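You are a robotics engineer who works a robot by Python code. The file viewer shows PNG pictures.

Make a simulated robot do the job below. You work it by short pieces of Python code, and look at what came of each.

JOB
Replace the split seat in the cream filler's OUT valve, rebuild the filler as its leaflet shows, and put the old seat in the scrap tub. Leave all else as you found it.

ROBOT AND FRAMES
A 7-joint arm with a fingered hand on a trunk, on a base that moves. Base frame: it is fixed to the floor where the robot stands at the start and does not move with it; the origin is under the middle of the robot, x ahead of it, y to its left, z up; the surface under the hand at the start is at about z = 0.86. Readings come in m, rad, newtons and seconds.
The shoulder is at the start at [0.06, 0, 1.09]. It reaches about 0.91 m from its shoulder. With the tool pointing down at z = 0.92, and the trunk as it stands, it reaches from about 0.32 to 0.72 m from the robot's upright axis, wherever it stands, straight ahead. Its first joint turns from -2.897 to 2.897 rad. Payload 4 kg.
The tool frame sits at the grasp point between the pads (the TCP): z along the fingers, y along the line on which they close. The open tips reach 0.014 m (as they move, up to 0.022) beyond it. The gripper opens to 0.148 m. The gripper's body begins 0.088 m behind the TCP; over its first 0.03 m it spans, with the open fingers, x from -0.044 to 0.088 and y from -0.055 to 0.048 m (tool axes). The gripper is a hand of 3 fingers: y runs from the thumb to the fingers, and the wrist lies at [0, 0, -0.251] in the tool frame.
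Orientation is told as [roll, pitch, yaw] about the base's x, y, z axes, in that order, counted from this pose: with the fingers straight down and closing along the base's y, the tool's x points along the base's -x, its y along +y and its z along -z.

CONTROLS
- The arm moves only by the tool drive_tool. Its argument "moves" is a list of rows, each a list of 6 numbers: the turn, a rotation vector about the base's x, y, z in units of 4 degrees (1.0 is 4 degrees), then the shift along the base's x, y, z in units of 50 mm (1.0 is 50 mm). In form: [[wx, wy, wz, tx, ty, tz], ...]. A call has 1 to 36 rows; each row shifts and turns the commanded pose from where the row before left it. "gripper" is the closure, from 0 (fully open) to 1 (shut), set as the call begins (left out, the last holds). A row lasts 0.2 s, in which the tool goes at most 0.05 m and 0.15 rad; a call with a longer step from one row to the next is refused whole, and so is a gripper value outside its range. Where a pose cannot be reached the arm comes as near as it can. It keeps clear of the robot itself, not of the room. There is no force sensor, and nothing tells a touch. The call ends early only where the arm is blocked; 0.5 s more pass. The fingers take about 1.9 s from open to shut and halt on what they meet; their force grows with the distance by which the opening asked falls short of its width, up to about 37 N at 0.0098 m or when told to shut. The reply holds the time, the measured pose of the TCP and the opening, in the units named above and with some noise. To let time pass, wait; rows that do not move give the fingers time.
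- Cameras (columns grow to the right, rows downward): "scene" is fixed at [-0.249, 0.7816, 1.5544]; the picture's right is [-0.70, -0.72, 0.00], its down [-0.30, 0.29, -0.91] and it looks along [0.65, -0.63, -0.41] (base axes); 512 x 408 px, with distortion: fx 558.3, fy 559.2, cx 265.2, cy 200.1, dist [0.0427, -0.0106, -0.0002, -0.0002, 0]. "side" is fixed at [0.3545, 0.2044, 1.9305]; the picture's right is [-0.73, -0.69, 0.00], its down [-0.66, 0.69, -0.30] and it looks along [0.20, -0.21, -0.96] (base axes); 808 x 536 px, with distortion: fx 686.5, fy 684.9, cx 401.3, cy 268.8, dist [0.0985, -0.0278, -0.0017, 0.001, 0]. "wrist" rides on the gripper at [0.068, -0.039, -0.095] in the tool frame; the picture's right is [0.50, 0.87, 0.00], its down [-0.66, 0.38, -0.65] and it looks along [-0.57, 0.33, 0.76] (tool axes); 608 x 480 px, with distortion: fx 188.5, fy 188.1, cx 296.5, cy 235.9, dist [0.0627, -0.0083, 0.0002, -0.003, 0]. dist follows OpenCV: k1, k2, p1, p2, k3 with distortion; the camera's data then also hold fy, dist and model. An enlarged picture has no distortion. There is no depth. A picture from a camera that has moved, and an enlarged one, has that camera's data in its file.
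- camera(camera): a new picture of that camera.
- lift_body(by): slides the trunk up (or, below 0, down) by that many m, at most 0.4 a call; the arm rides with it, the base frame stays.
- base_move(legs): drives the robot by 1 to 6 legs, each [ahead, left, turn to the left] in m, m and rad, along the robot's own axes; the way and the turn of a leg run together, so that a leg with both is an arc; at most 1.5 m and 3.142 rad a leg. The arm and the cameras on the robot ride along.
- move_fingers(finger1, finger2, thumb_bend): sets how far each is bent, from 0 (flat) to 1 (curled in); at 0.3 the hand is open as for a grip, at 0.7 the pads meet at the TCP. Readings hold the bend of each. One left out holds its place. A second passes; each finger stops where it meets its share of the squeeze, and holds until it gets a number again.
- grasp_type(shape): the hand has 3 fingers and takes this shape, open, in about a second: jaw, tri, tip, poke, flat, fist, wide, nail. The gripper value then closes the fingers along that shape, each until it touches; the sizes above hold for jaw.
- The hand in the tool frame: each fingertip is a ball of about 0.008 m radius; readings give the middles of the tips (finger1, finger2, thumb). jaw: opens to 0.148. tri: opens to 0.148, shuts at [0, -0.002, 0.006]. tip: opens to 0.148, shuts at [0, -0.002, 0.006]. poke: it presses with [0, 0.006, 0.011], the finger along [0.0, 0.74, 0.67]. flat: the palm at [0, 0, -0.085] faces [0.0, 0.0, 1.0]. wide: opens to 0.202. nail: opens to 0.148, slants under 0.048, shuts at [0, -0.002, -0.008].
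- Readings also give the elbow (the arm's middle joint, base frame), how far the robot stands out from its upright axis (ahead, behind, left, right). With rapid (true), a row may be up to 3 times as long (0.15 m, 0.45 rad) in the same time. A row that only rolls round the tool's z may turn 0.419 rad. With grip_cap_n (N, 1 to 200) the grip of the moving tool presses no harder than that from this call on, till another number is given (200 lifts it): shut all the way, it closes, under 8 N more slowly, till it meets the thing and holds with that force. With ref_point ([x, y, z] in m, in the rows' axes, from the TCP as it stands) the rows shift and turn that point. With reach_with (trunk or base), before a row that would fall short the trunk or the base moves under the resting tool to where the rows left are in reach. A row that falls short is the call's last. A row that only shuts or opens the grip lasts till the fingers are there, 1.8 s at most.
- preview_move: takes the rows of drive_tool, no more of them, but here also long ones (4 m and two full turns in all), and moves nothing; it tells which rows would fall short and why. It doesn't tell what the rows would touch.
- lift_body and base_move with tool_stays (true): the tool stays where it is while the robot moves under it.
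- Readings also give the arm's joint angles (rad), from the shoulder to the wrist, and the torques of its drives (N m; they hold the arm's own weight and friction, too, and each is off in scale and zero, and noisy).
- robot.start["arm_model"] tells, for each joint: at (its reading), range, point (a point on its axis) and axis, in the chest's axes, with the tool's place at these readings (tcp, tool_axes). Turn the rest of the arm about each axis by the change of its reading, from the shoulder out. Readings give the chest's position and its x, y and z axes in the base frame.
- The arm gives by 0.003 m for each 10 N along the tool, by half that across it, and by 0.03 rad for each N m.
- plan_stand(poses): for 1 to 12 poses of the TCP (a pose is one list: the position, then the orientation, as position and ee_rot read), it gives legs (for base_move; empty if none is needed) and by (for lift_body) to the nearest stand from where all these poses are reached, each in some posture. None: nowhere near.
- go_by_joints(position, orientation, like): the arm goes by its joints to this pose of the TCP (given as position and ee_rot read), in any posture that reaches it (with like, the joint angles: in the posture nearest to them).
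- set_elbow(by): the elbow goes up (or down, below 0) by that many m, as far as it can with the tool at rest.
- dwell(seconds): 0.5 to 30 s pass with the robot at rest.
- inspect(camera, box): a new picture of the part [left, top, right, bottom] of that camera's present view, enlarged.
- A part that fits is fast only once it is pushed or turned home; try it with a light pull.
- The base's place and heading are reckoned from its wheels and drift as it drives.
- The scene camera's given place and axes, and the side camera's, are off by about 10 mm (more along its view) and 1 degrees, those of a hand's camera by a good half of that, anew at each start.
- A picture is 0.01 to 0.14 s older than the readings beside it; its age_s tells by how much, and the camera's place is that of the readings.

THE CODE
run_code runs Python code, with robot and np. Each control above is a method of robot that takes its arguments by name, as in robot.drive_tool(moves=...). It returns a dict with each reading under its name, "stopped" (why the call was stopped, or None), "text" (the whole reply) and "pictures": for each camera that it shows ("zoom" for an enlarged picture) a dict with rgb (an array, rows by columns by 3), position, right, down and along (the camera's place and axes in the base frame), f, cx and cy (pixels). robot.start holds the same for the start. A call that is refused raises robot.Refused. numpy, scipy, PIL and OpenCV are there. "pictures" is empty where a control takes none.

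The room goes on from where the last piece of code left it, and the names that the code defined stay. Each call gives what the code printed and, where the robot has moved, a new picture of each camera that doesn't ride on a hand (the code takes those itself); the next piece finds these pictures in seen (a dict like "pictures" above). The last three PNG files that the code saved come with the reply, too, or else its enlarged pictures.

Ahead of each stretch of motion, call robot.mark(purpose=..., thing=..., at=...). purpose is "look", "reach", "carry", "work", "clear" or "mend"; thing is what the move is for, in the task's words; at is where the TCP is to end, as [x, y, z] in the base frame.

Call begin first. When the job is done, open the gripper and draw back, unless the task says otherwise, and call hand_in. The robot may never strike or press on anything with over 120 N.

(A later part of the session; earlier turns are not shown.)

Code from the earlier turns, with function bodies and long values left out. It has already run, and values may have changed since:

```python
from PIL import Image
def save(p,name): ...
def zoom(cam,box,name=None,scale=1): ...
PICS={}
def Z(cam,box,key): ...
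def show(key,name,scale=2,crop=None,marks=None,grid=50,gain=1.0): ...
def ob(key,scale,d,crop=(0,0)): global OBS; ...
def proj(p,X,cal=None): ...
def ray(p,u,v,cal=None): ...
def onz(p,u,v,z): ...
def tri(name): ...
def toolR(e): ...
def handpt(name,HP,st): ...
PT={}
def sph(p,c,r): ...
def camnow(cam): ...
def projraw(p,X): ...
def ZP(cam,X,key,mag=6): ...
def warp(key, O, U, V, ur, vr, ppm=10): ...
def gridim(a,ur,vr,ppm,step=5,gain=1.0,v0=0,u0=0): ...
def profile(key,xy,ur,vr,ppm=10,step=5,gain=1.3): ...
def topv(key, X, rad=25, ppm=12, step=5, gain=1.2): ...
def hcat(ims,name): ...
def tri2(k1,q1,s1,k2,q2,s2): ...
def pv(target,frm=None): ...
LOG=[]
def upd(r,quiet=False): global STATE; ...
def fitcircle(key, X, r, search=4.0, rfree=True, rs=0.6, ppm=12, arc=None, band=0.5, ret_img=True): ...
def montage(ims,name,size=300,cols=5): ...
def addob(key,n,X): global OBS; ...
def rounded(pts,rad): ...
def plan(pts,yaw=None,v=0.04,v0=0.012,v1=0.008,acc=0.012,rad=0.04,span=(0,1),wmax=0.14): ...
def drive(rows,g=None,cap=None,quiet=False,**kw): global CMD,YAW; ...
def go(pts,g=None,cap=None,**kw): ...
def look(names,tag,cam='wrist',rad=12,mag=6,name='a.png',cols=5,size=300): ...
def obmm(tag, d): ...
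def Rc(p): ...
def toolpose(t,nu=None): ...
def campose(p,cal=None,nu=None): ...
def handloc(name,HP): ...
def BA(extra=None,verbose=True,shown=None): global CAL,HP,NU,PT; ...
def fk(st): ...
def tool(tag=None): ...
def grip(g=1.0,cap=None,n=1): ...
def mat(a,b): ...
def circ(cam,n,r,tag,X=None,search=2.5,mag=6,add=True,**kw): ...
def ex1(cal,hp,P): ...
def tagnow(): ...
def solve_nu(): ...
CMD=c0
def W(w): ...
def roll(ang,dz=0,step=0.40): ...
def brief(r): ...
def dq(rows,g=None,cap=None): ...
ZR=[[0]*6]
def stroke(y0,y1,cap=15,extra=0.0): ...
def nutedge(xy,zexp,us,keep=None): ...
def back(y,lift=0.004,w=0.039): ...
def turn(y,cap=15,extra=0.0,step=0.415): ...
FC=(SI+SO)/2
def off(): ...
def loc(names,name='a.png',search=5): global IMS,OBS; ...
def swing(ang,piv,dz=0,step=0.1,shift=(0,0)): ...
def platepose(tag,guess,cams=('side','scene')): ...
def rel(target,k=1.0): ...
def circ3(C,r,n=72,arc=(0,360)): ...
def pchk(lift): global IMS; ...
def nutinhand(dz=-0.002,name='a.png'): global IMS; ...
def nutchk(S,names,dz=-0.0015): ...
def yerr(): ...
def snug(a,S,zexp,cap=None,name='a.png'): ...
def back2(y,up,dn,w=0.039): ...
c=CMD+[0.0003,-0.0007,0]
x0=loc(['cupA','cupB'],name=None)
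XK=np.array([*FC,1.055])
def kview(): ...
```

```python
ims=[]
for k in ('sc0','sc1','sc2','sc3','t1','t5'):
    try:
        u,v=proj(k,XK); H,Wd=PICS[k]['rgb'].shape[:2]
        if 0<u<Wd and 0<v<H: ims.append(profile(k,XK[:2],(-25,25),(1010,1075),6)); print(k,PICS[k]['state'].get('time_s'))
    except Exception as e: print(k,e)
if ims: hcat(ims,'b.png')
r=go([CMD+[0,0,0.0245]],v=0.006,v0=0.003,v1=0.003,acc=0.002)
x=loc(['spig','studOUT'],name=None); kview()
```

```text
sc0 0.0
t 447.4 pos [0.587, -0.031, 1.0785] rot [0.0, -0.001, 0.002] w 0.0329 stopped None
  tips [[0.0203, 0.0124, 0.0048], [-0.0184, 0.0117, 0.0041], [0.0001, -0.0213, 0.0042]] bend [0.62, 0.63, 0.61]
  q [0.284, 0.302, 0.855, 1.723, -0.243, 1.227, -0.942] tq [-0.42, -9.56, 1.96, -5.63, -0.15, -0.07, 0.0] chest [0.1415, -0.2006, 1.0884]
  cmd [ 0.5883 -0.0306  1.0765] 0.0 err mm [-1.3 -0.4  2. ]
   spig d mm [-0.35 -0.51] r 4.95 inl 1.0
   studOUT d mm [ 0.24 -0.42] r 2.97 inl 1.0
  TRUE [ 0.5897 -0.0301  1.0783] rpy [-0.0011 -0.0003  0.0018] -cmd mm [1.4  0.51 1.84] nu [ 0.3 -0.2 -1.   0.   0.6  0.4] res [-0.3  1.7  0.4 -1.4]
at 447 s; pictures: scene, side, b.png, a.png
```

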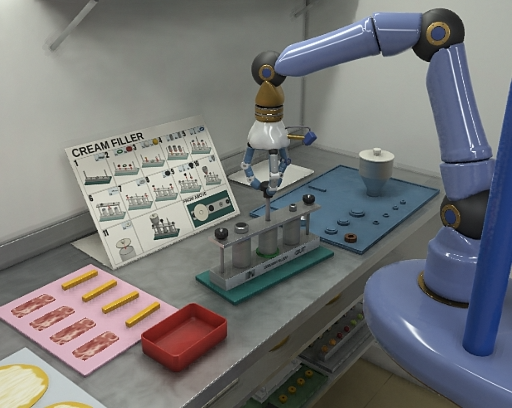

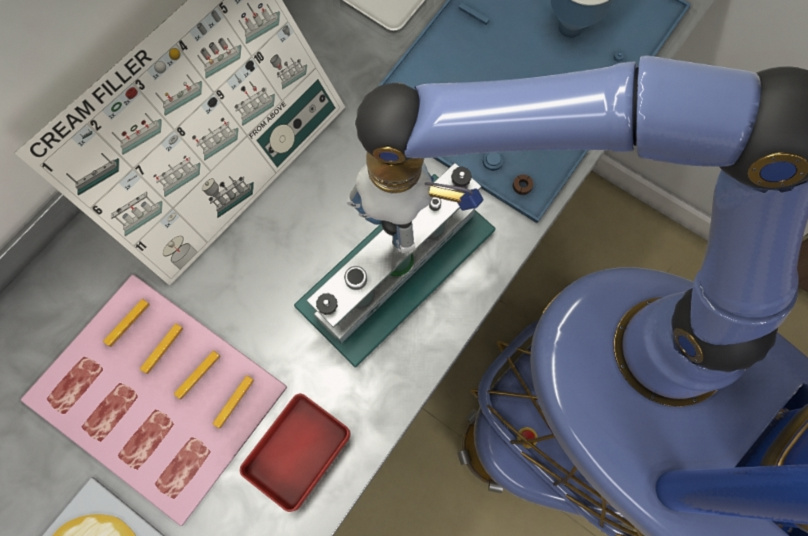

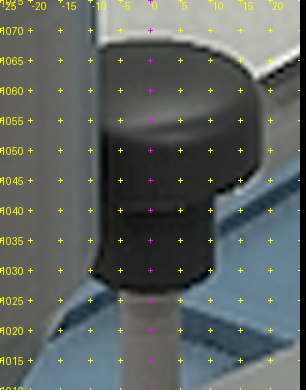

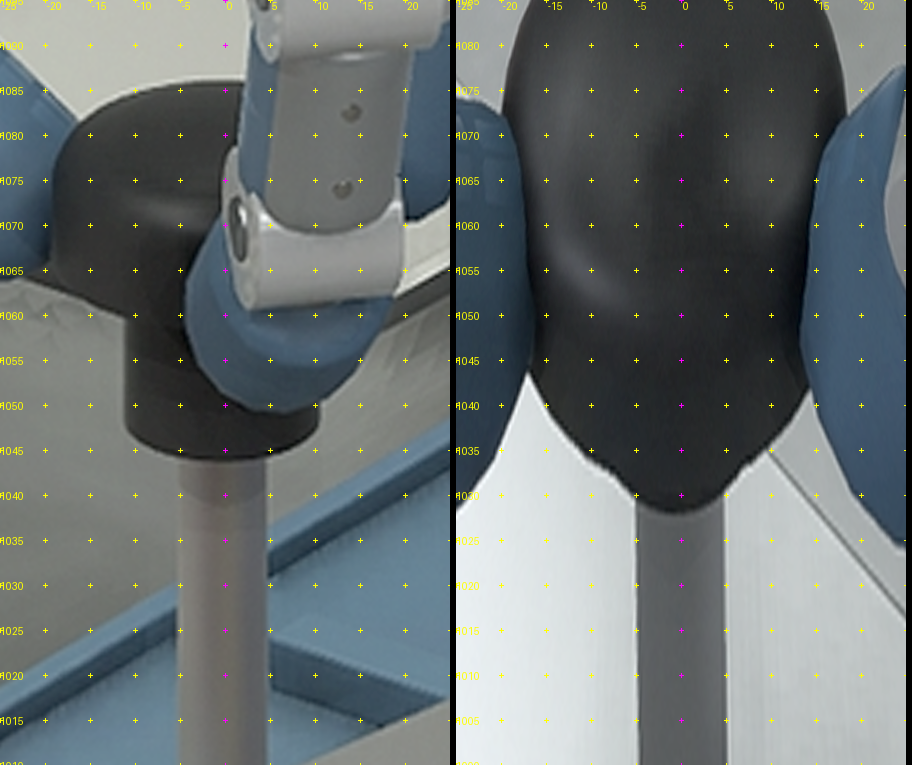

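```python
r=go([[0.5881,-0.0306,1.0572]],v=0.008,v0=0.004,v1=0.003,acc=0.003)
robot.mark(purpose='clear',thing='piston knob',at=[0.5893,-0.0303,1.095])
r=drive(ZR+ZR+plan([CMD+[0,0,0.032]],v=0.02,v0=0.005,v1=0.02),g=W(0.052))
robot.mark(purpose='reach',thing='nozzle',at=[0.684,-0.254,0.885])
IMS=[]; XN=np.array([0.684,-0.2535,0.9555]); rs=[]
rows=plan([[CMD[0],CMD[1],1.10],[0.6825,-0.2543,1.07],[0.6825,-0.2543,0.93]],yaw=0.785,v=0.04,v0=0.015,v1=0.008,rad=0.04,span=(0,0.75))
for cam in('side','scene'):
    tg=tagnow()+cam; C=circ(cam,'nzm',2.45,tg,X=XN,search=5,add=False,rs=0.3,ppm=20)
montage(IMS,'c.png',200,5)
r=drive(rows)
x=loc(['studOUT','pegA','pegB'],name=None)
XN=np.array([0.684,-0.2535,0.90])
ZP('scene',XN+[0,0,0.01],'s1',6); ZP('wrist',XN,'w1',2.5); ZP('side',XN,'d1',6)
hcat([profile('s1',XN[:2],(-25,25),(860,965),7),profile('w1',XN[:2],(-25,25),(840,965),5.9),profile('d1',XN[:2],(-25,25),(840,965),5.9)],'a.png')
ZP('scene',XK,'s2',6); hcat([profile('s2',XK[:2],(-25,25),(1010,1075),6),profile('sc0',XK[:2],(-25,25),(1010,1075),6)],'b.png')
```

```text
t 448.5 pos [0.5871, -0.0307, 1.0588] rot [0.0, -0.001, 0.003] w 0.033 stopped None
  tips [[0.0203, 0.0124, 0.0048], [-0.0184, 0.0117, 0.0041], [0.0001, -0.0213, 0.0042]] bend [0.62, 0.63, 0.61]
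  q [0.276, 0.318, 0.846, 1.763, -0.258, 1.175, -0.929] tq [0.51, -9.97, 1.9, -4.38, 0.03, -0.1, -0.09] chest [0.1413, -0.2007, 1.0885]
  cmd [ 0.5881 -0.0306  1.0572] 0.0 err mm [-1.  -0.1  1.6]
t 450.8 pos [0.5878, -0.0296, 1.0899] rot [0.0, -0.001, 0.002] w 0.0509 stopped None
  tips [[0.0302, 0.0172, 0.0058], [-0.0295, 0.0157, 0.0057], [-0.0002, -0.0338, 0.0071]] bend [0.56, 0.56, 0.56]
  q [0.286, 0.286, 0.855, 1.695, -0.227, 1.26, -0.956] tq [-0.29, -9.2, 1.72, -5.44, -0.12, 0.06, -0.02] chest [0.1416, -0.2006, 1.0884]
  cmd [ 0.5881 -0.0306  1.0892] 0.0 err mm [-0.3  1.   0.7]
w450.8_sidenzm [ 0.6873 -0.2553  0.9555] d mm [ 3.35 -1.85] r 2.1 inl 0.41
w450.8_scenenzm [ 0.6809 -0.2519  0.9555] d mm [-3.05  1.57] r 2.38 inl 0.52
t 453.7 pos [0.6827, -0.253, 0.9286] rot [0.003, -0.001, 0.784] w 0.0509 stopped None
  tips [[0.0302, 0.0172, 0.0058], [-0.0295, 0.0157, 0.0057], [-0.0002, -0.0338, 0.0071]] bend [0.56, 0.56, 0.56]
  q [0.644, 0.689, 0.756, 1.688, -0.546, 0.99, -2.051] tq [0.28, -15.08, 3.64, -3.85, -0.12, -0.12, -0.02] chest [0.1414, -0.2007, 1.0887]
  cmd [ 0.6825 -0.2543  0.93  ] 0.785 err mm [ 0.2  1.3 -1.4]
   studOUT d mm [-3.15  4.55] r 3.26 inl 0.44
   pegA d mm [-0.44 -0.51] r 12.32 inl 0.71
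   pegB d mm [-0.82 -0.3 ] r 12.48 inl 0.31
  TRUE [ 0.6837 -0.2534  0.9299] rpy [0.0024 0.0008 0.7847] -cmd mm [ 1.24  0.95 -0.09] nu [ 0.1 -0.1 -0.1  0.4  0.5 -0. ] res [-0.1  0.1]
at 454 s; pictures: scene, side, c.png, a.png, b.png
```

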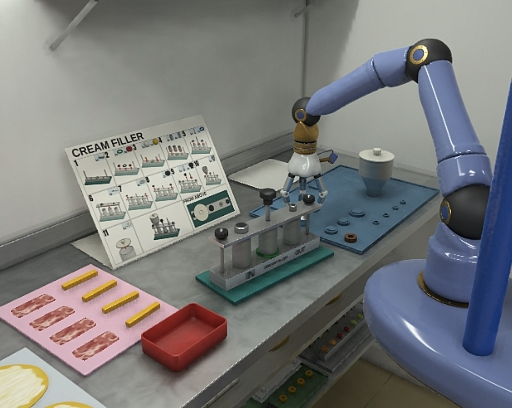

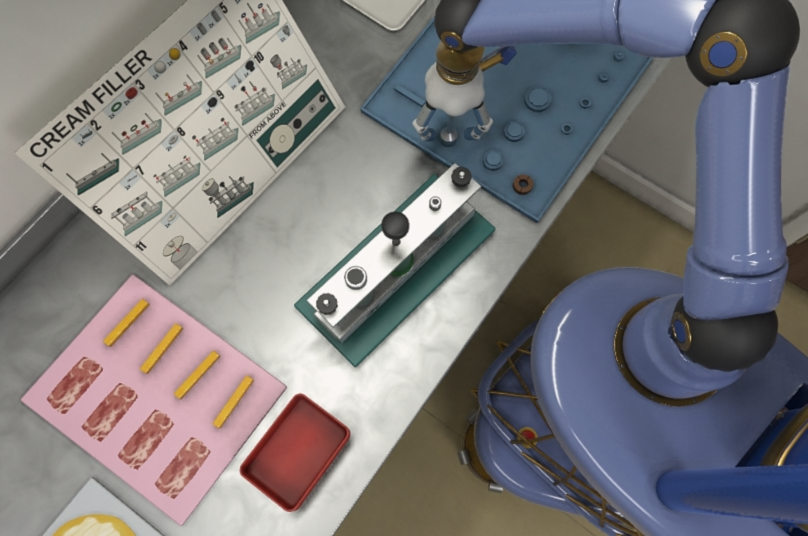

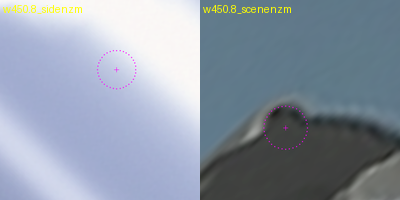

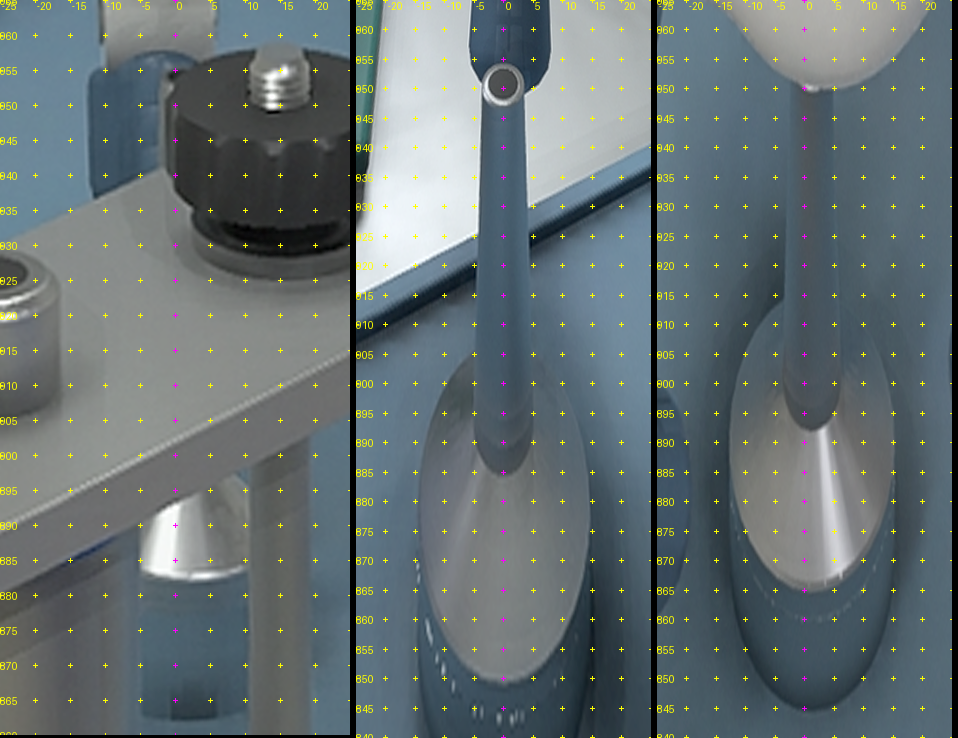

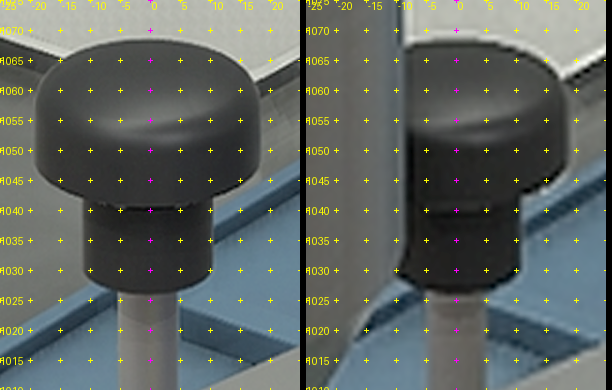

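```python
c=CMD+[-0.0001,-0.0012,0]; c[2]=0.8862
r=go([[c[0],c[1],0.915],c],g=W(0.044),v=0.014,v0=0.006,v1=0.003,acc=0.004,rad=0.003)
r=grip(1.0,25,n=2)
x0=loc(['pegA','pegB'],name=None); tool()
print('nozzle - tool mm',np.round((np.array([0.6836,-0.255,0.8695])-x0)*1000,1))
robot.mark(purpose='carry',thing='nozzle',at=[0.5881,-0.1105,1.005])
r=go([[CMD[0],CMD[1],1.0],[0.66,-0.125,1.045],[0.5868,-0.111,1.045],[0.5868,-0.111,1.027]],v=0.035,v0=0.008,v1=0.004,rad=0.025)
x=loc(['studOUT','col','studIN'],name='c.png')
XS=np.array([0.5882,-0.1107,1.01])
def nview(z1=1040):
    ZP('scene',XS,'s1',6); ZP('wrist',XS,'w1',3); ZP('side',XS,'d1',6)
    hcat([profile('s1',XS[:2],(-25,25),(975,z1),9),profile('w1',XS[:2],(-25,25),(965,z1-10),9),profile('d1',XS[:2],(-25,25),(950,z1-25),9)],'a.png')
nview()
```

```text
t 455.4 pos [0.6819, -0.255, 0.8869] rot [0.001, -0.001, 0.784] w 0.0433 stopped None
  tips [[0.026, 0.0147, 0.0064], [-0.0257, 0.0146, 0.0058], [-0.0003, -0.0301, 0.0059]] bend [0.58, 0.58, 0.59]
  q [0.616, 0.756, 0.703, 1.716, -0.6, 0.901, -2.016] tq [-0.28, -15.12, 3.5, -4.1, -0.13, -0.03, 0.01] chest [0.1415, -0.2007, 1.0887]
  cmd [ 0.6824 -0.2555  0.8862] 0.785 err mm [-0.5  0.5  0.7]
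t 457.1 pos [0.682, -0.255, 0.8868] rot [0.001, -0.001, 0.784] w 0.0231 stopped None
  tips [[0.0175, 0.0099, 0.0045], [-0.0168, 0.0098, 0.0044], [-0.0001, -0.016, 0.0049]] bend [0.64, 0.65, 0.65]
  q [0.616, 0.756, 0.703, 1.716, -0.6, 0.899, -2.016] tq [0.2, -15.49, 3.68, -4.04, -0.06, -0.07, -0.05] chest [0.1416, -0.2007, 1.0886]
  cmd [ 0.6824 -0.2555  0.8862] 0.785 err mm [-0.4  0.5  0.6]
   pegA d mm [-1.8   0.89] r 12.62 inl 0.69
   pegB d mm [2.77 4.8 ] r 11.94 inl 0.12
  TRUE [ 0.6843 -0.2558  0.8876] rpy [0.0021 0.001  0.7855] -cmd mm [ 1.87 -0.28  1.41] nu [ 0.  -0.2  0.1  1.2 -0.4 -0.9] res [-0.2 -0.1]
  tool(cam) [ 0.6843 -0.2558  0.8876] rpy [0.0021 0.001  0.7855] -cmd mm [ 1.9 -0.3  1.4] tips mid [0.2 1.2 4.6] radii [20.1 19.4 16. ]
nozzle - tool mm [ -0.7   0.8 -18.1]
t 460.2 pos [0.587, -0.1098, 1.0265] rot [0.001, -0.001, 0.784] w 0.023 stopped None
  tips [[0.0175, 0.0099, 0.0045], [-0.0168, 0.0098, 0.0044], [-0.0001, -0.016, 0.0049]] bend [0.64, 0.65, 0.65]
  q [0.593, 0.304, 0.967, 1.92, -0.284, 1.063, -1.864] tq [-0.32, -8.54, 2.03, -4.92, -0.11, -0.12, 0.0] chest [0.1415, -0.2006, 1.0889]
  cmd [ 0.5868 -0.111   1.027 ] 0.785 err mm [ 0.2  1.2 -0.5]
   studOUT d mm [-0.93  0.28] r 2.94 inl 1.0
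   col d mm [-4.68 -5.02] r 12.25 inl 0.38
   studIN d mm [-4.7   0.29] r 3.29 inl 0.46
  TRUE [ 0.5882 -0.1107  1.0276] rpy [0.002  0.0015 0.7862] -cmd mm [1.41 0.33 0.63] nu [-0.  -0.   0.1  0.9 -0.3  0.1] res [-0.1 -0. ]
at 460 s; pictures: scene, side, c.png, a.png
```

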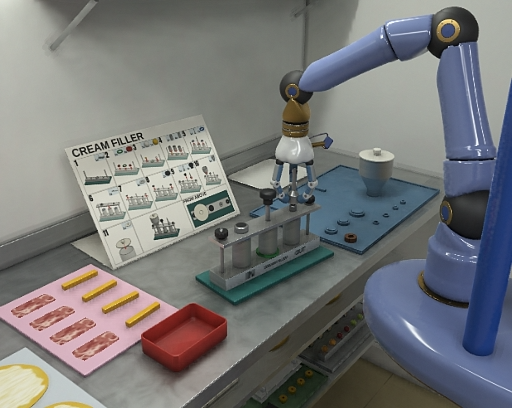

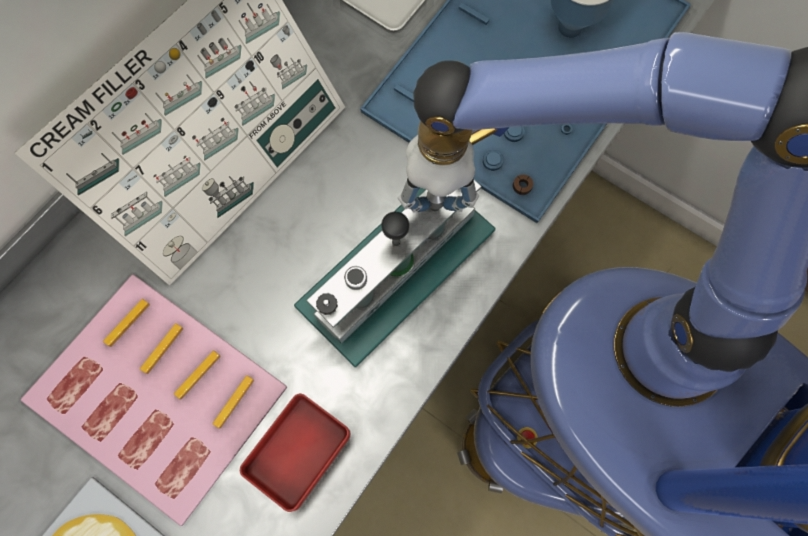

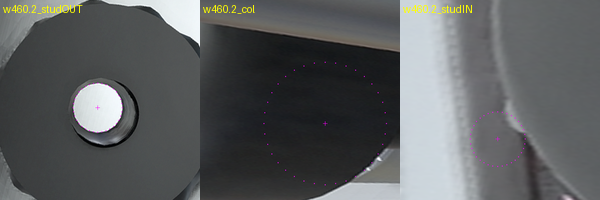

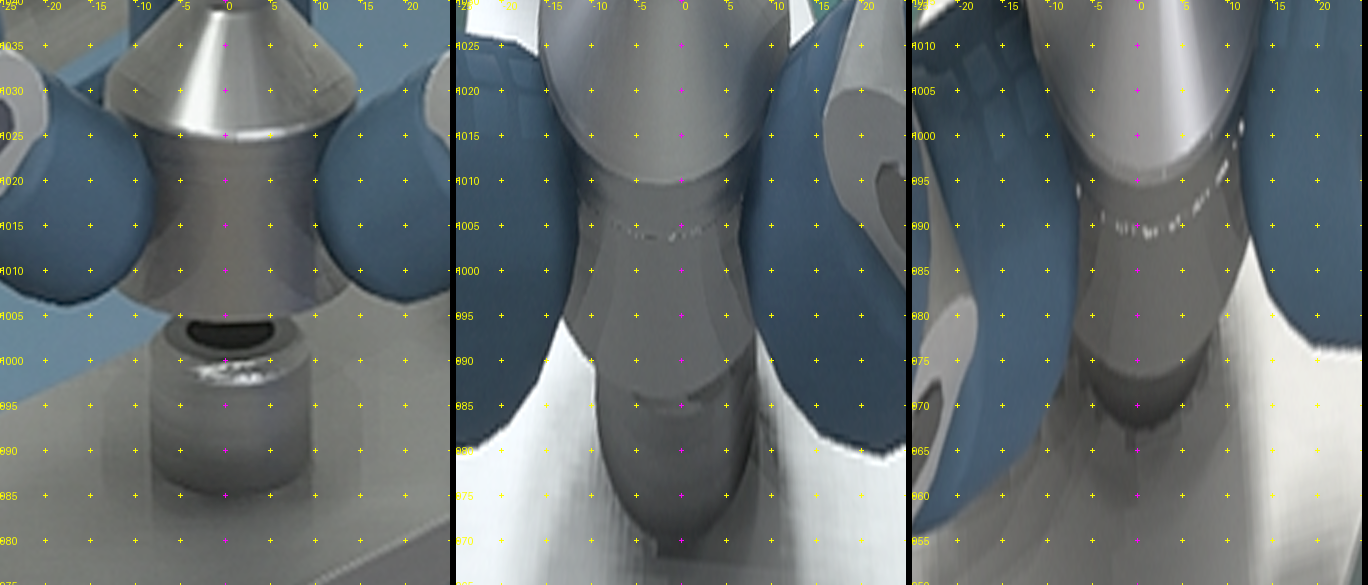

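```python
r=go([CMD+[0.0008,-0.0006,-0.003],CMD+[0.0008,-0.0006,-0.012]],v=0.003,v0=0.002,v1=0.002,acc=0.001,rad=0.001)
x=loc(['studOUT'],name=None); nview()
hcat([profile('s1',XS[:2],(-25,25),(975,1100),6),profile('w1',XS[:2],(-25,25),(965,1090),6)],'b.png')
```

```text
t 461.4 pos [0.5874, -0.1117, 1.0157] rot [0.001, -0.001, 0.784] w 0.0227 stopped None
  tips [[0.0143, 0.0095, 0.004], [-0.0152, 0.0082, 0.0037], [0.0006, -0.015, 0.0041]] bend [0.66, 0.66, 0.65]
  q [0.578, 0.325, 0.953, 1.937, -0.307, 1.035, -1.847] tq [-0.42, -9.27, 2.87, -4.76, 0.28, -0.25, -0.09] chest [0.1415, -0.2009, 1.0889]
  cmd [ 0.5876 -0.1116  1.015 ] 0.785 err mm [-0.2 -0.1  0.7]
   studOUT d mm [-0.1  -0.47] r 2.98 inl 1.0
  TRUE [ 0.5889 -0.1115  1.0168] rpy [0.0017 0.0045 0.7838] -cmd mm [1.3  0.08 1.85] nu [-0.  -0.   0.   0.1  0.4  0.1] res [0.  0.1]
at 461 s; pictures: scene, side, a.png, b.png
```

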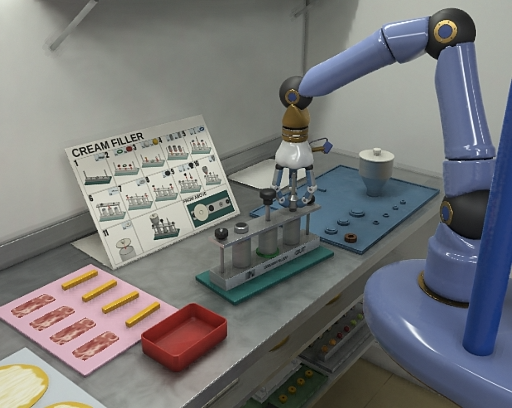

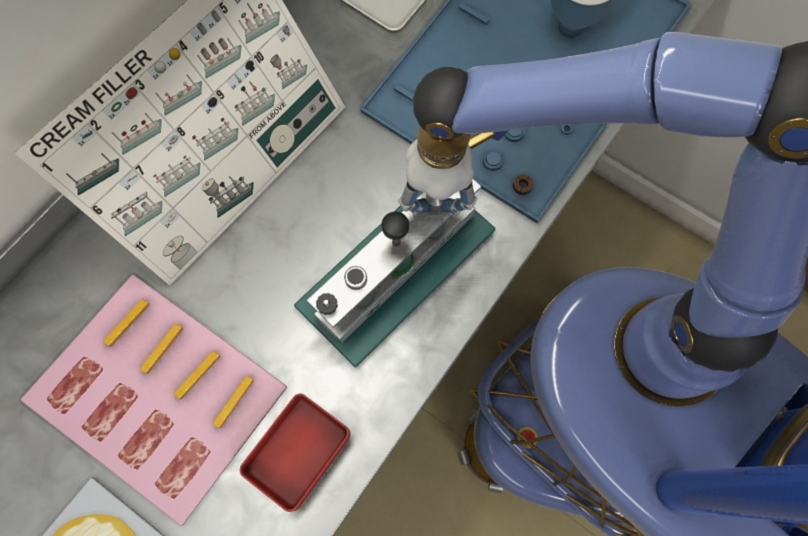

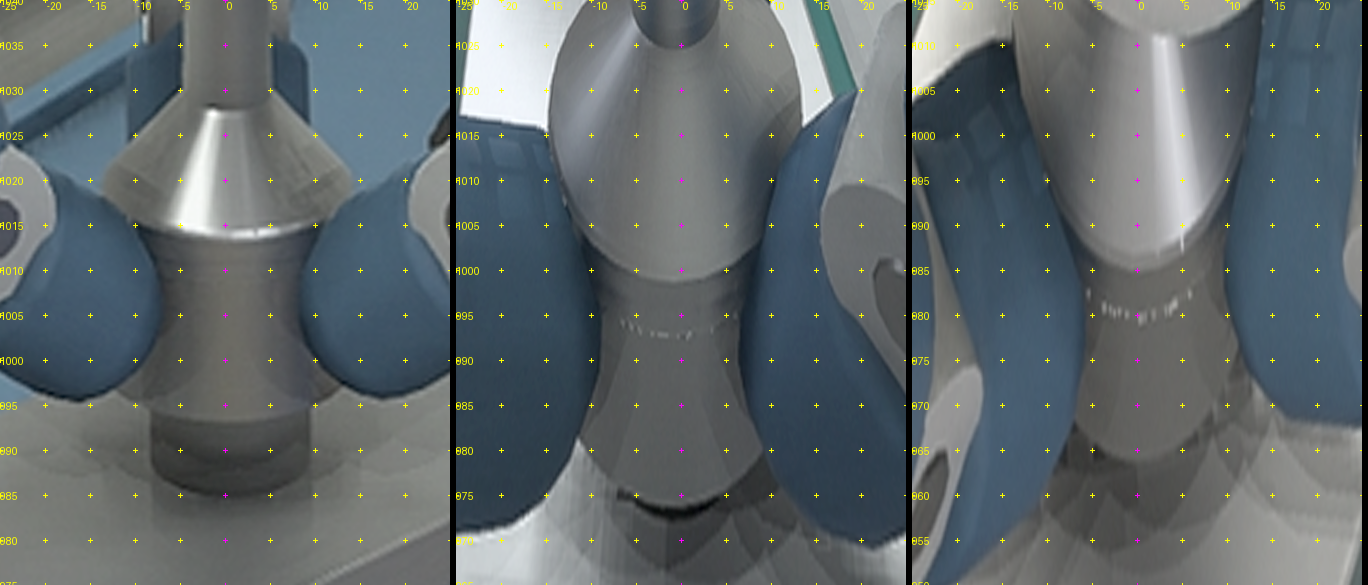

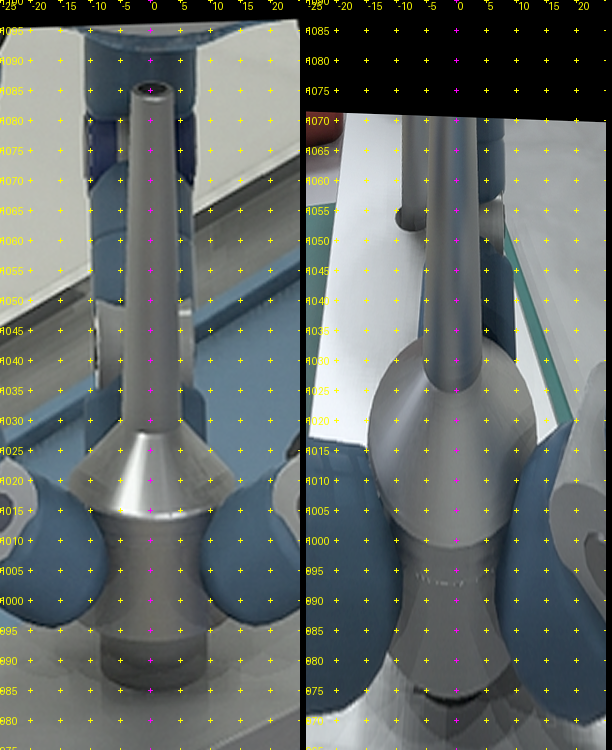

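```python
robot.mark(purpose='work',thing='nozzle',at=[0.5881,-0.1105,1.005])
r=go([CMD+[0,0,-0.0155]],v=0.003,v0=0.002,v1=0.0015,acc=0.001)
x=loc(['studOUT'],name=None); nview()
def ntip():
    IMS.clear(); ZP('scene',[0.5881,-0.1105,1.06],'s3',6)
    C,R,inl,im=fitcircle('s3',np.array([0.5881,-0.1105,1.0746]),2.45,search=4,rs=0.3,ppm=20)
    print('tip as seen on z=1.0746:',np.round((C-PT['noz'])*1000,2),round(inl,2))
    hcat([profile('s3',XS[:2],(-15,15),(1050,1090),12),profile('sc0',XS[:2],(-15,15),(1050,1090),12),profile('s1',XS[:2],(-25,25),(975,1035),8),profile('sc0',XS[:2],(-25,25),(975,1035),8)],'b.png')
ntip()
```

```text
t 463.1 pos [0.5873, -0.1109, 1.0044] rot [0.001, -0.003, 0.784] w 0.0228 stopped None
  tips [[0.0142, 0.0064, 0.0035], [-0.013, 0.0087, 0.0028], [0.0003, -0.0137, 0.0036]] bend [0.67, 0.67, 0.65]
  q [0.564, 0.344, 0.939, 1.957, -0.326, 1.0, -1.829] tq [-0.56, -6.58, 1.85, -1.82, 0.24, -0.03, -0.06] chest [0.1412, -0.2009, 1.0889]
  cmd [ 0.5876 -0.1116  0.9995] 0.785 err mm [-0.3  0.7  4.9]
   studOUT d mm [-0.99  0.9 ] r 2.97 inl 1.0
  TRUE [ 0.5891 -0.1112  1.0033] rpy [ 0.0022 -0.001   0.7861] -cmd mm [1.46 0.41 3.82] nu [ 0.   0.   0.1  1.  -0.9 -0. ] res [-0.2 -0.1]
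tip as seen on z=1.0746: [ 2.61 -3.48 -0.04] 0.49
at 466 s; pictures: scene, side, a.png, b.png
```

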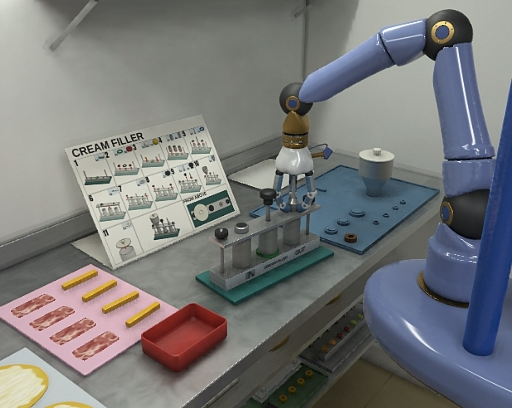

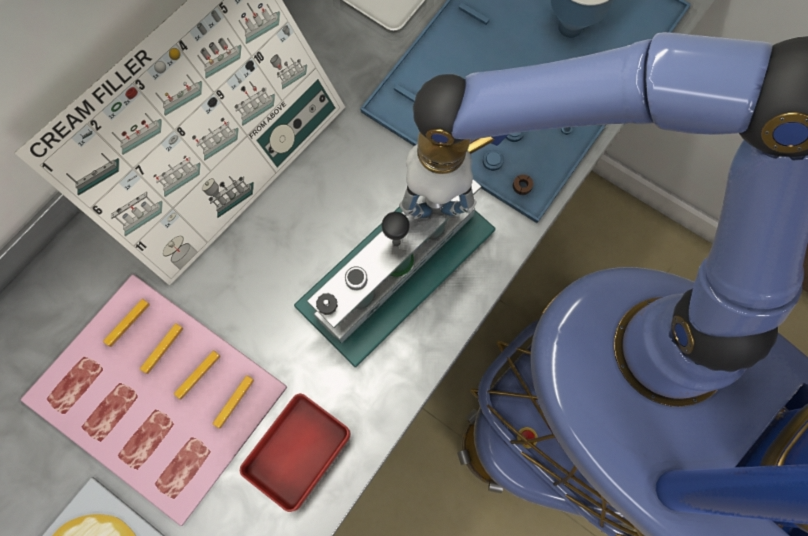

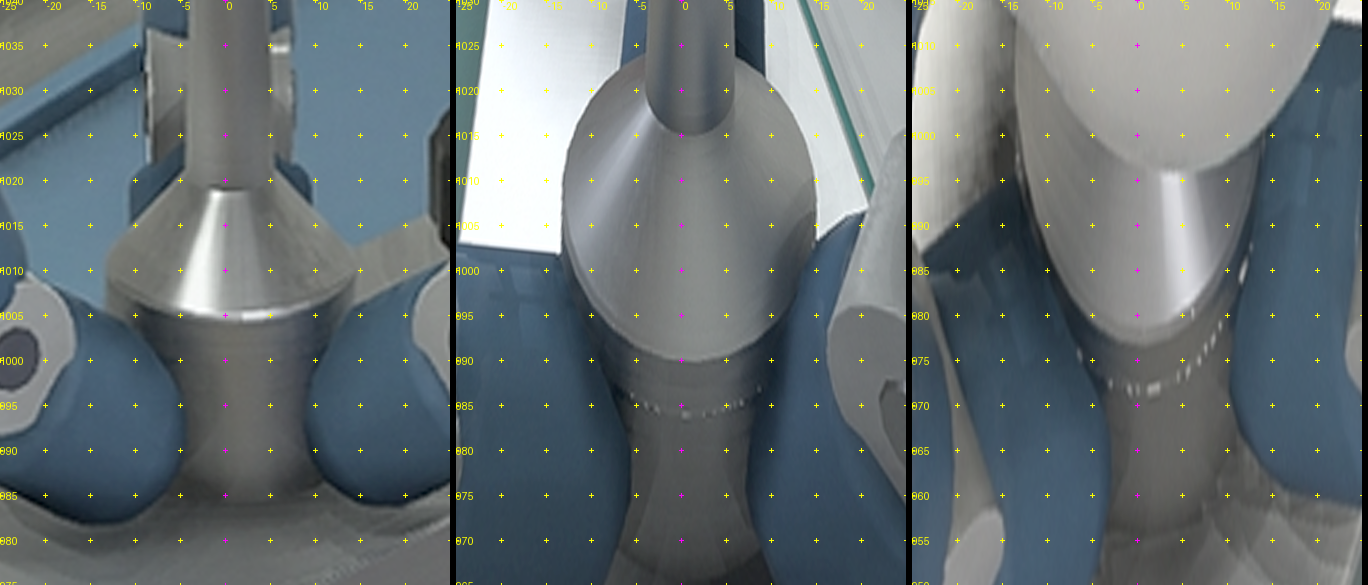

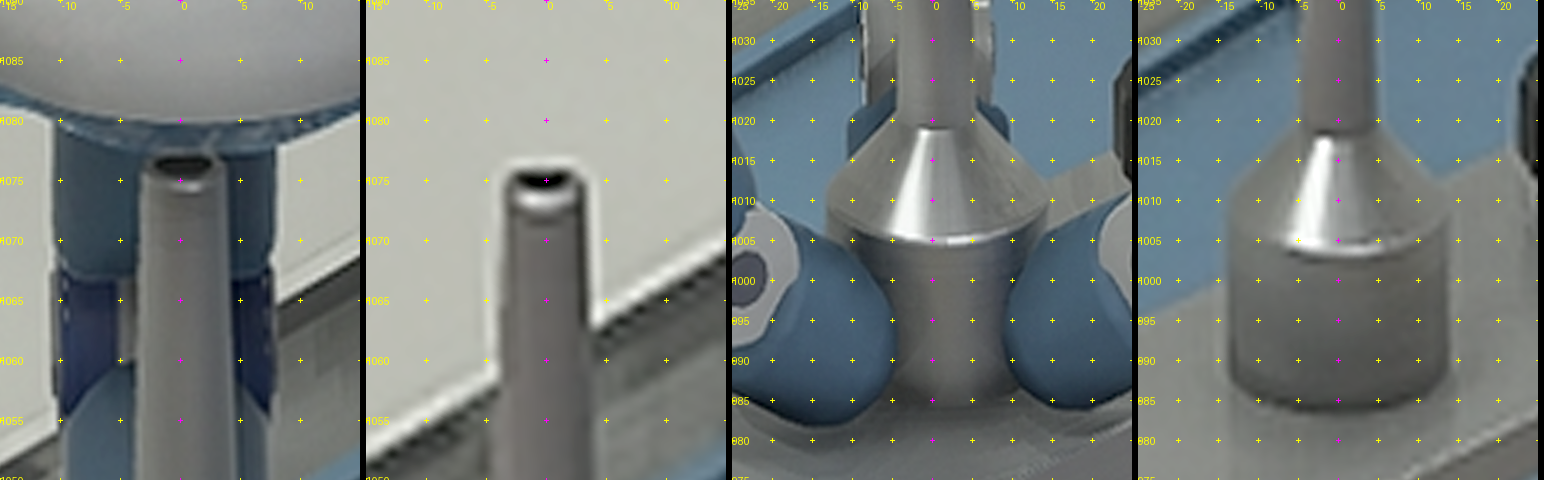

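```python
r=drive(ZR+plan([CMD+[0,0,0.004],[0.5868,-0.1112,1.0305]],v=0.012,v0=0.004,v1=0.005,acc=0.005,rad=0.001),g=W(0.036))
ntip()
r=grip(1.0,25,n=3)
x=loc(['studOUT'],name=None); tool(); nview(1050)
```

```text
t 468.3 pos [0.5861, -0.1096, 1.0309] rot [0.001, -0.001, 0.784] w 0.0363 stopped None
  tips [[0.0228, 0.0136, 0.0061], [-0.023, 0.0125, 0.0064], [0.0, -0.0264, 0.0057]] bend [0.6, 0.6, 0.6]
  q [0.593, 0.295, 0.965, 1.916, -0.276, 1.07, -1.871] tq [0.36, -8.06, 2.11, -4.81, -0.04, 0.0, -0.09] chest [0.1414, -0.2006, 1.0889]
  cmd [ 0.5868 -0.1112  1.0305] 0.785 err mm [-0.7  1.6  0.4]
tip as seen on z=1.0746: [-1.74  0.12 -0.04] 0.73
t 470.4 pos [0.5865, -0.11, 1.0308] rot [0.001, -0.001, 0.784] w 0.0057 stopped None
  tips [[0.0092, 0.0047, 0.0052], [-0.0095, 0.0056, 0.0047], [-0.0008, -0.0088, 0.0053]] bend [0.69, 0.69, 0.69]
  q [0.593, 0.297, 0.965, 1.916, -0.276, 1.072, -1.871] tq [-0.07, -8.74, 2.24, -5.0, -0.02, 0.04, -0.05] chest [0.1416, -0.2006, 1.0889]
  cmd [ 0.5868 -0.1112  1.0305] 0.785 err mm [-0.3  1.2  0.3]
   studOUT d mm [-0.12  0.72] r 2.96 inl 1.0
  TRUE [ 0.588  -0.1107  1.0306] rpy [0.0017 0.0013 0.7861] -cmd mm [1.18 0.51 0.09] nu [-0.  -0.   0.   0.1 -0.7 -0.1] res [-0.  -0.1]
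  tool(cam) [ 0.588  -0.1107  1.0306] rpy [0.0017 0.0013 0.7861] -cmd mm [1.2 0.5 0.1] tips mid [-0.4  0.5  5.1] radii [10.3 11.   8.8]
at 470 s; pictures: scene, side, b.png, a.png
```

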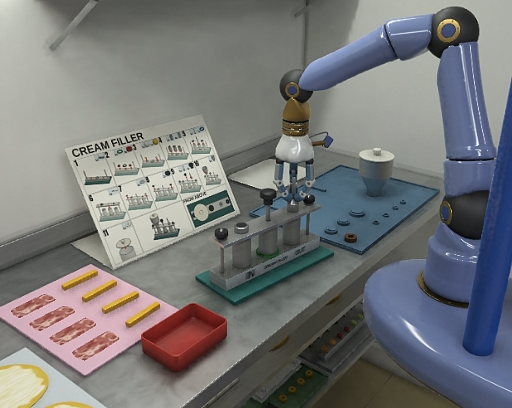

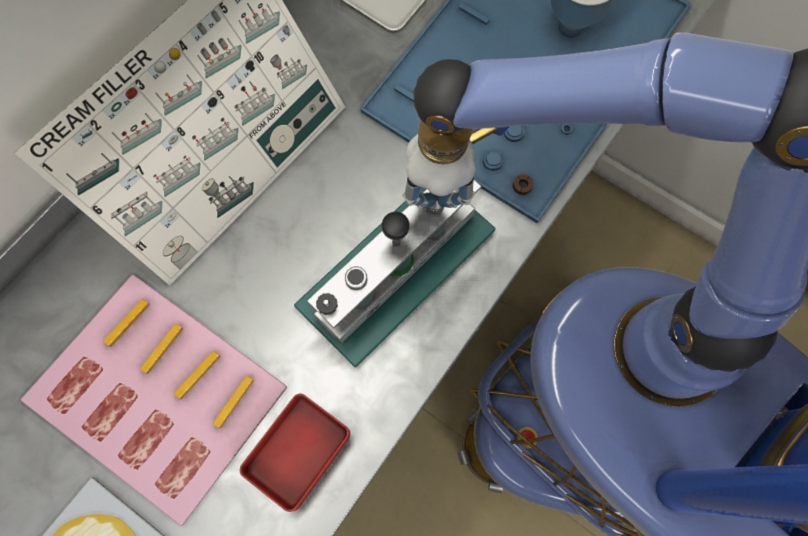

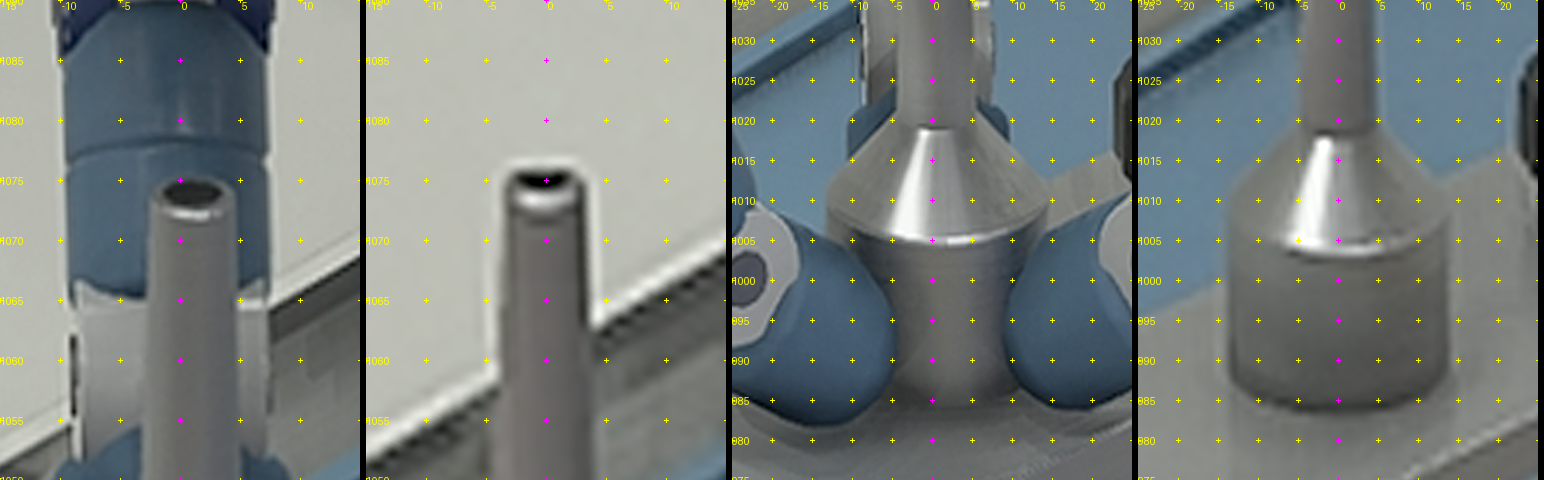

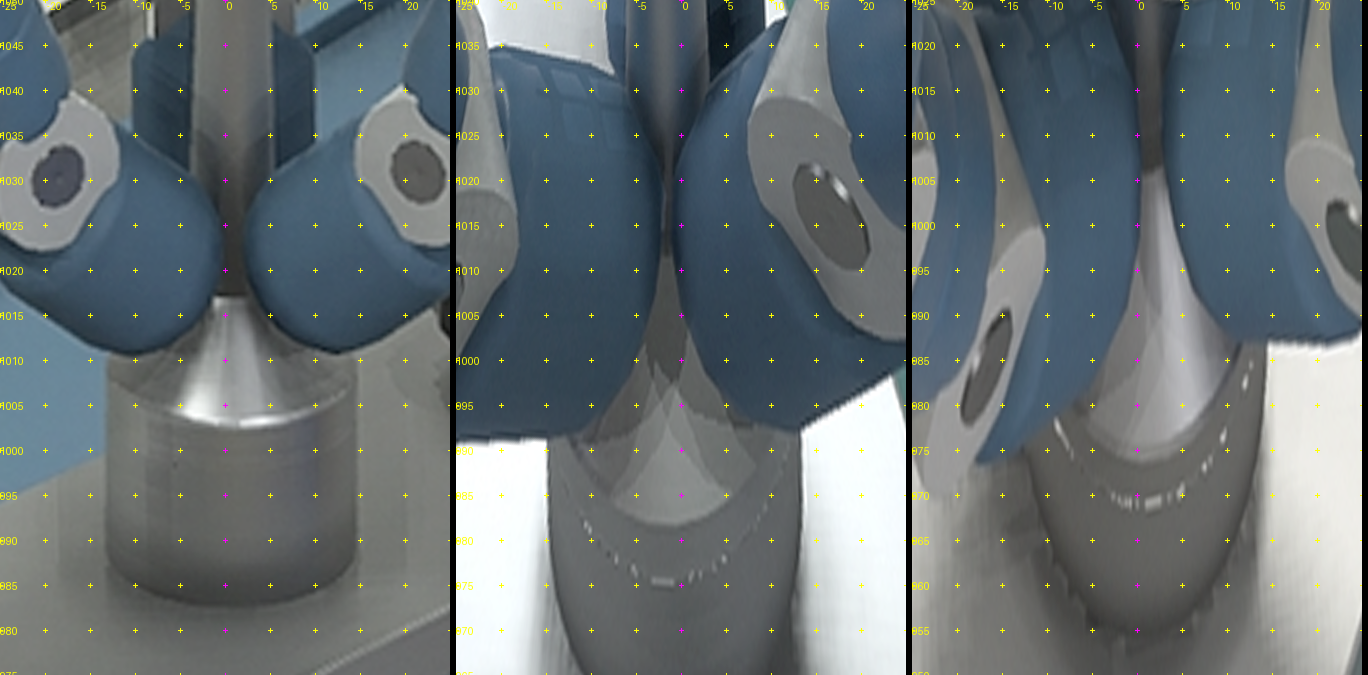

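```python
r=go([CMD+[0,0,-0.0075]],v=0.002,v0=0.002,v1=0.0015,acc=0.001)
x=loc(['studOUT'],name=None); ZP('scene',XS,'s1',6); ntip()
A=[profile('s3',XS[:2],(-15,15),(1060,1085),12),profile('s1',XS[:2],(-25,25),(975,1035),8)]
r=go([CMD+[0,0,0.0100]],v=0.003,v0=0.002,v1=0.0015,acc=0.001)
x=loc(['studOUT'],name=None); ZP('scene',XS,'s1',6); ntip()
A+=[profile('s3',XS[:2],(-15,15),(1060,1085),12),profile('s1',XS[:2],(-25,25),(975,1035),8)]
hcat(A,'b.png')
```

```text
t 471.4 pos [0.5864, -0.1107, 1.0284] rot [0.004, -0.003, 0.784] w 0.0057 stopped None
  tips [[0.0092, 0.0047, 0.0052], [-0.0089, 0.0047, 0.0047], [-0.0007, -0.0082, 0.0058]] bend [0.69, 0.7, 0.69]
  q [0.588, 0.302, 0.962, 1.915, -0.279, 1.066, -1.868] tq [-0.73, -3.64, 0.69, -0.39, 0.04, -0.19, -0.06] chest [0.141, -0.2007, 1.0899]
  cmd [ 0.5868 -0.1112  1.023 ] 0.785 err mm [-0.4  0.5  5.4]
   studOUT d mm [-0.68 -0.09] r 2.98 inl 1.0
  TRUE [ 0.588  -0.1107  1.0306] rpy [-0.0004 -0.0007  0.7854] -cmd mm [1.23 0.55 7.62] nu [-0.  -0.   0.1  0.6  0.1  0.1] res [-0.1  0. ]
tip as seen on z=1.0746: [-1.84  0.71 -0.04] 0.67
t 472.5 pos [0.5853, -0.1108, 1.0311] rot [0.006, 0.002, 0.782] w 0.0054 stopped None
  tips [[0.0092, 0.0047, 0.0052], [-0.0092, 0.0042, 0.0047], [-0.0007, -0.0082, 0.0058]] bend [0.69, 0.7, 0.69]
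  q [0.592, 0.297, 0.963, 1.913, -0.274, 1.073, -1.873] tq [0.3, -11.0, 2.67, -7.29, 0.04, 0.06, -0.08] chest [0.1415, -0.2009, 1.0891]
  cmd [ 0.5868 -0.1112  1.033 ] 0.785 err mm [-1.5  0.4 -1.9]
   studOUT d mm [-0.14  1.31] r 2.98 inl 1.0
  TRUE [ 0.5882 -0.1108  1.0311] rpy [0.0029 0.0018 0.7848] -cmd mm [ 1.38  0.36 -1.85] nu [-0.  -0.   0.   0.1 -1.3 -0.1] res [-0.1 -0.1]
tip as seen on z=1.0746: [-1.59  0.55 -0.04] 0.64
at 473 s; pictures: scene, side, b.png
```

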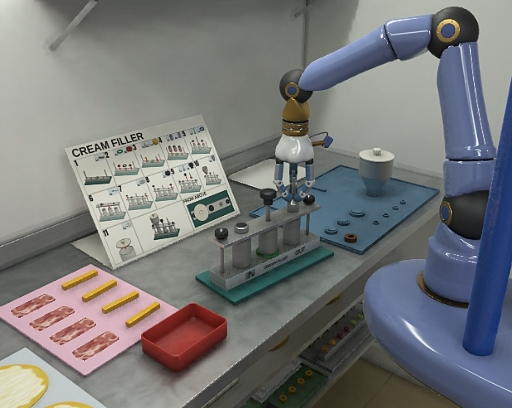

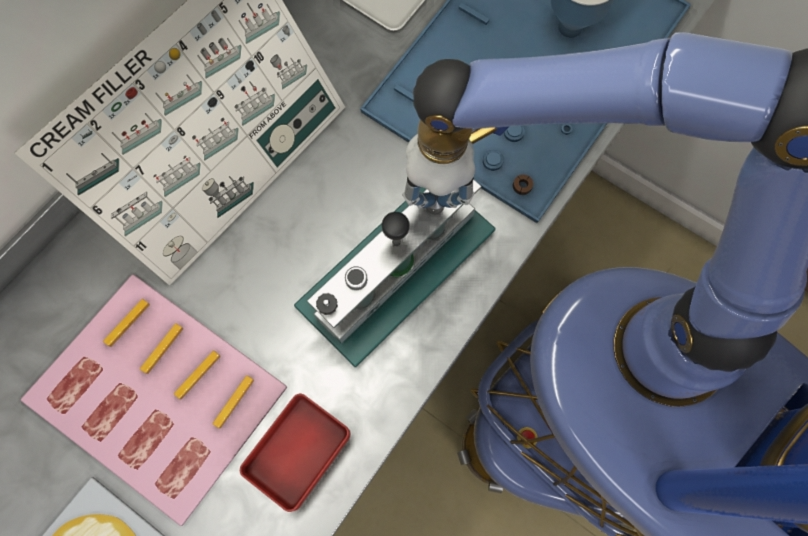

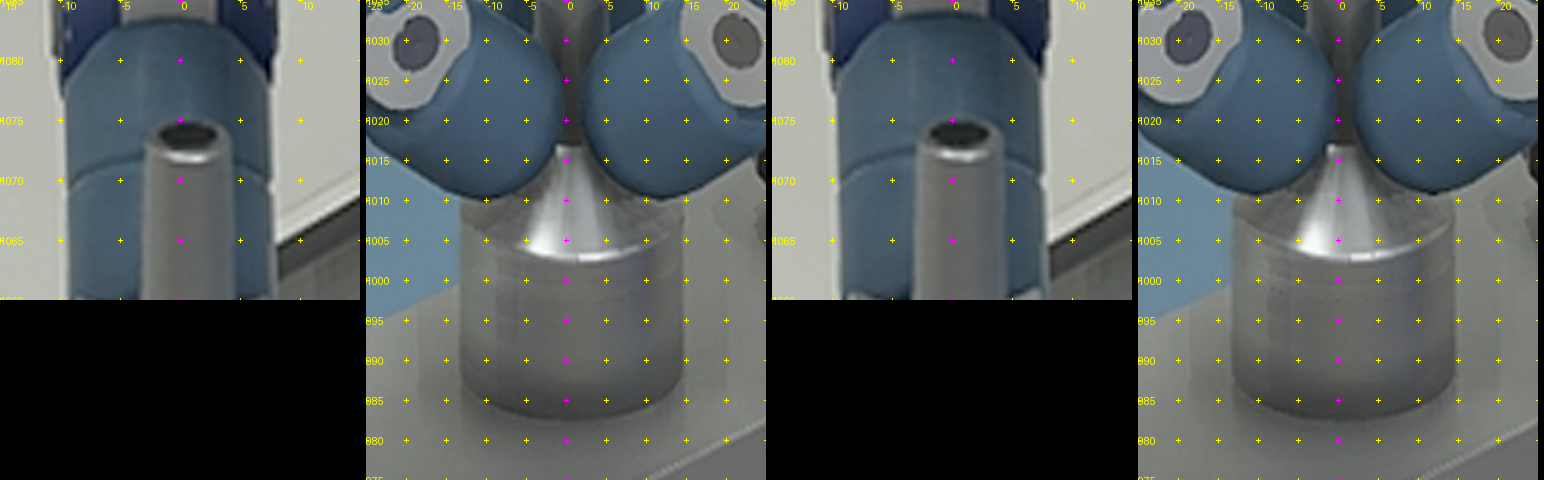

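```python
for s in LOG:
    if s['time_s']<23: print(s['time_s'],s['position'],round(s['yaw'],2) if 'yaw' in s else None,s['gripper_width'],s.get('cmd'),s['bend'],s['joint torques'])
XH=np.array([0.6748,-0.5639,0.95])
ZP('scene',XH,'s1',5); ZP('side',XH,'d1',4)
hcat([profile('s1',XH[:2],(-60,60),(855,1035),4,step=10),profile('sc0',[0.5907,0.0495],(-60,60),(974,1154),4,step=10),Image.fromarray(PICS['d1']['rgb']).resize((606,402))],'a.png')
```

```text
2.2 [0.5347, -0.2458, 1.3357] None 0.1479 None [0.3, 0.3, 0.3] [0.09, -7.33, 0.32, -4.35, -0.09, -0.09, -0.05]
5.3 [0.5882, 0.0556, 1.1661] 0.0 0.1247 [0.588 0.055 1.165] [0.36, 0.36, 0.37] [0.15, -12.43, 1.87, -5.08, 0.02, -0.06, -0.1]
6.6 [0.5882, 0.0497, 1.0921] 0.0 0.1247 [0.5903 0.0495 1.092 ] [0.36, 0.36, 0.37] [0.36, -12.36, 2.22, -5.0, 0.0, -0.06, -0.09]
8.9 [0.5878, 0.0497, 1.0919] 0.0 0.0919 [0.5903 0.0495 1.092 ] [0.45, 0.45, 0.45] [0.82, -12.63, 2.01, -4.95, -0.07, 0.01, 0.01]
10.4 [0.5905, 0.0489, 1.121] 0.0 0.0878 [0.5903 0.0495 1.12  ] [0.47, 0.46, 0.46] [-0.37, -12.82, 2.26, -6.52, -0.12, 0.07, 0.0]
15.8 [0.674, -0.5655, 0.9784] 0.0 0.0882 [ 0.6748 -0.5639  0.978 ] [0.47, 0.46, 0.45] [0.21, -21.86, 2.82, -5.85, -0.07, -0.15, -0.05]
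16.5 [0.6733, -0.5648, 0.9716] 0.0 0.0882 [ 0.6748 -0.5639  0.9715] [0.47, 0.46, 0.46] [0.28, -21.69, 2.67, -5.8, -0.02, -0.17, -0.02]
18.1 [0.6733, -0.5648, 0.9713] 0.0 0.121 [ 0.6748 -0.5639  0.9715] [0.37, 0.37, 0.38] [-0.12, -19.13, 2.32, -5.13, -0.07, 0.0, -0.06]
19.4 [0.6745, -0.5633, 1.0466] 0.0 0.121 [ 0.6748 -0.5639  1.045 ] [0.37, 0.37, 0.38] [-0.3, -18.32, 1.9, -5.23, -0.13, 0.03, -0.1]
at 473 s; pictures: a.png
```

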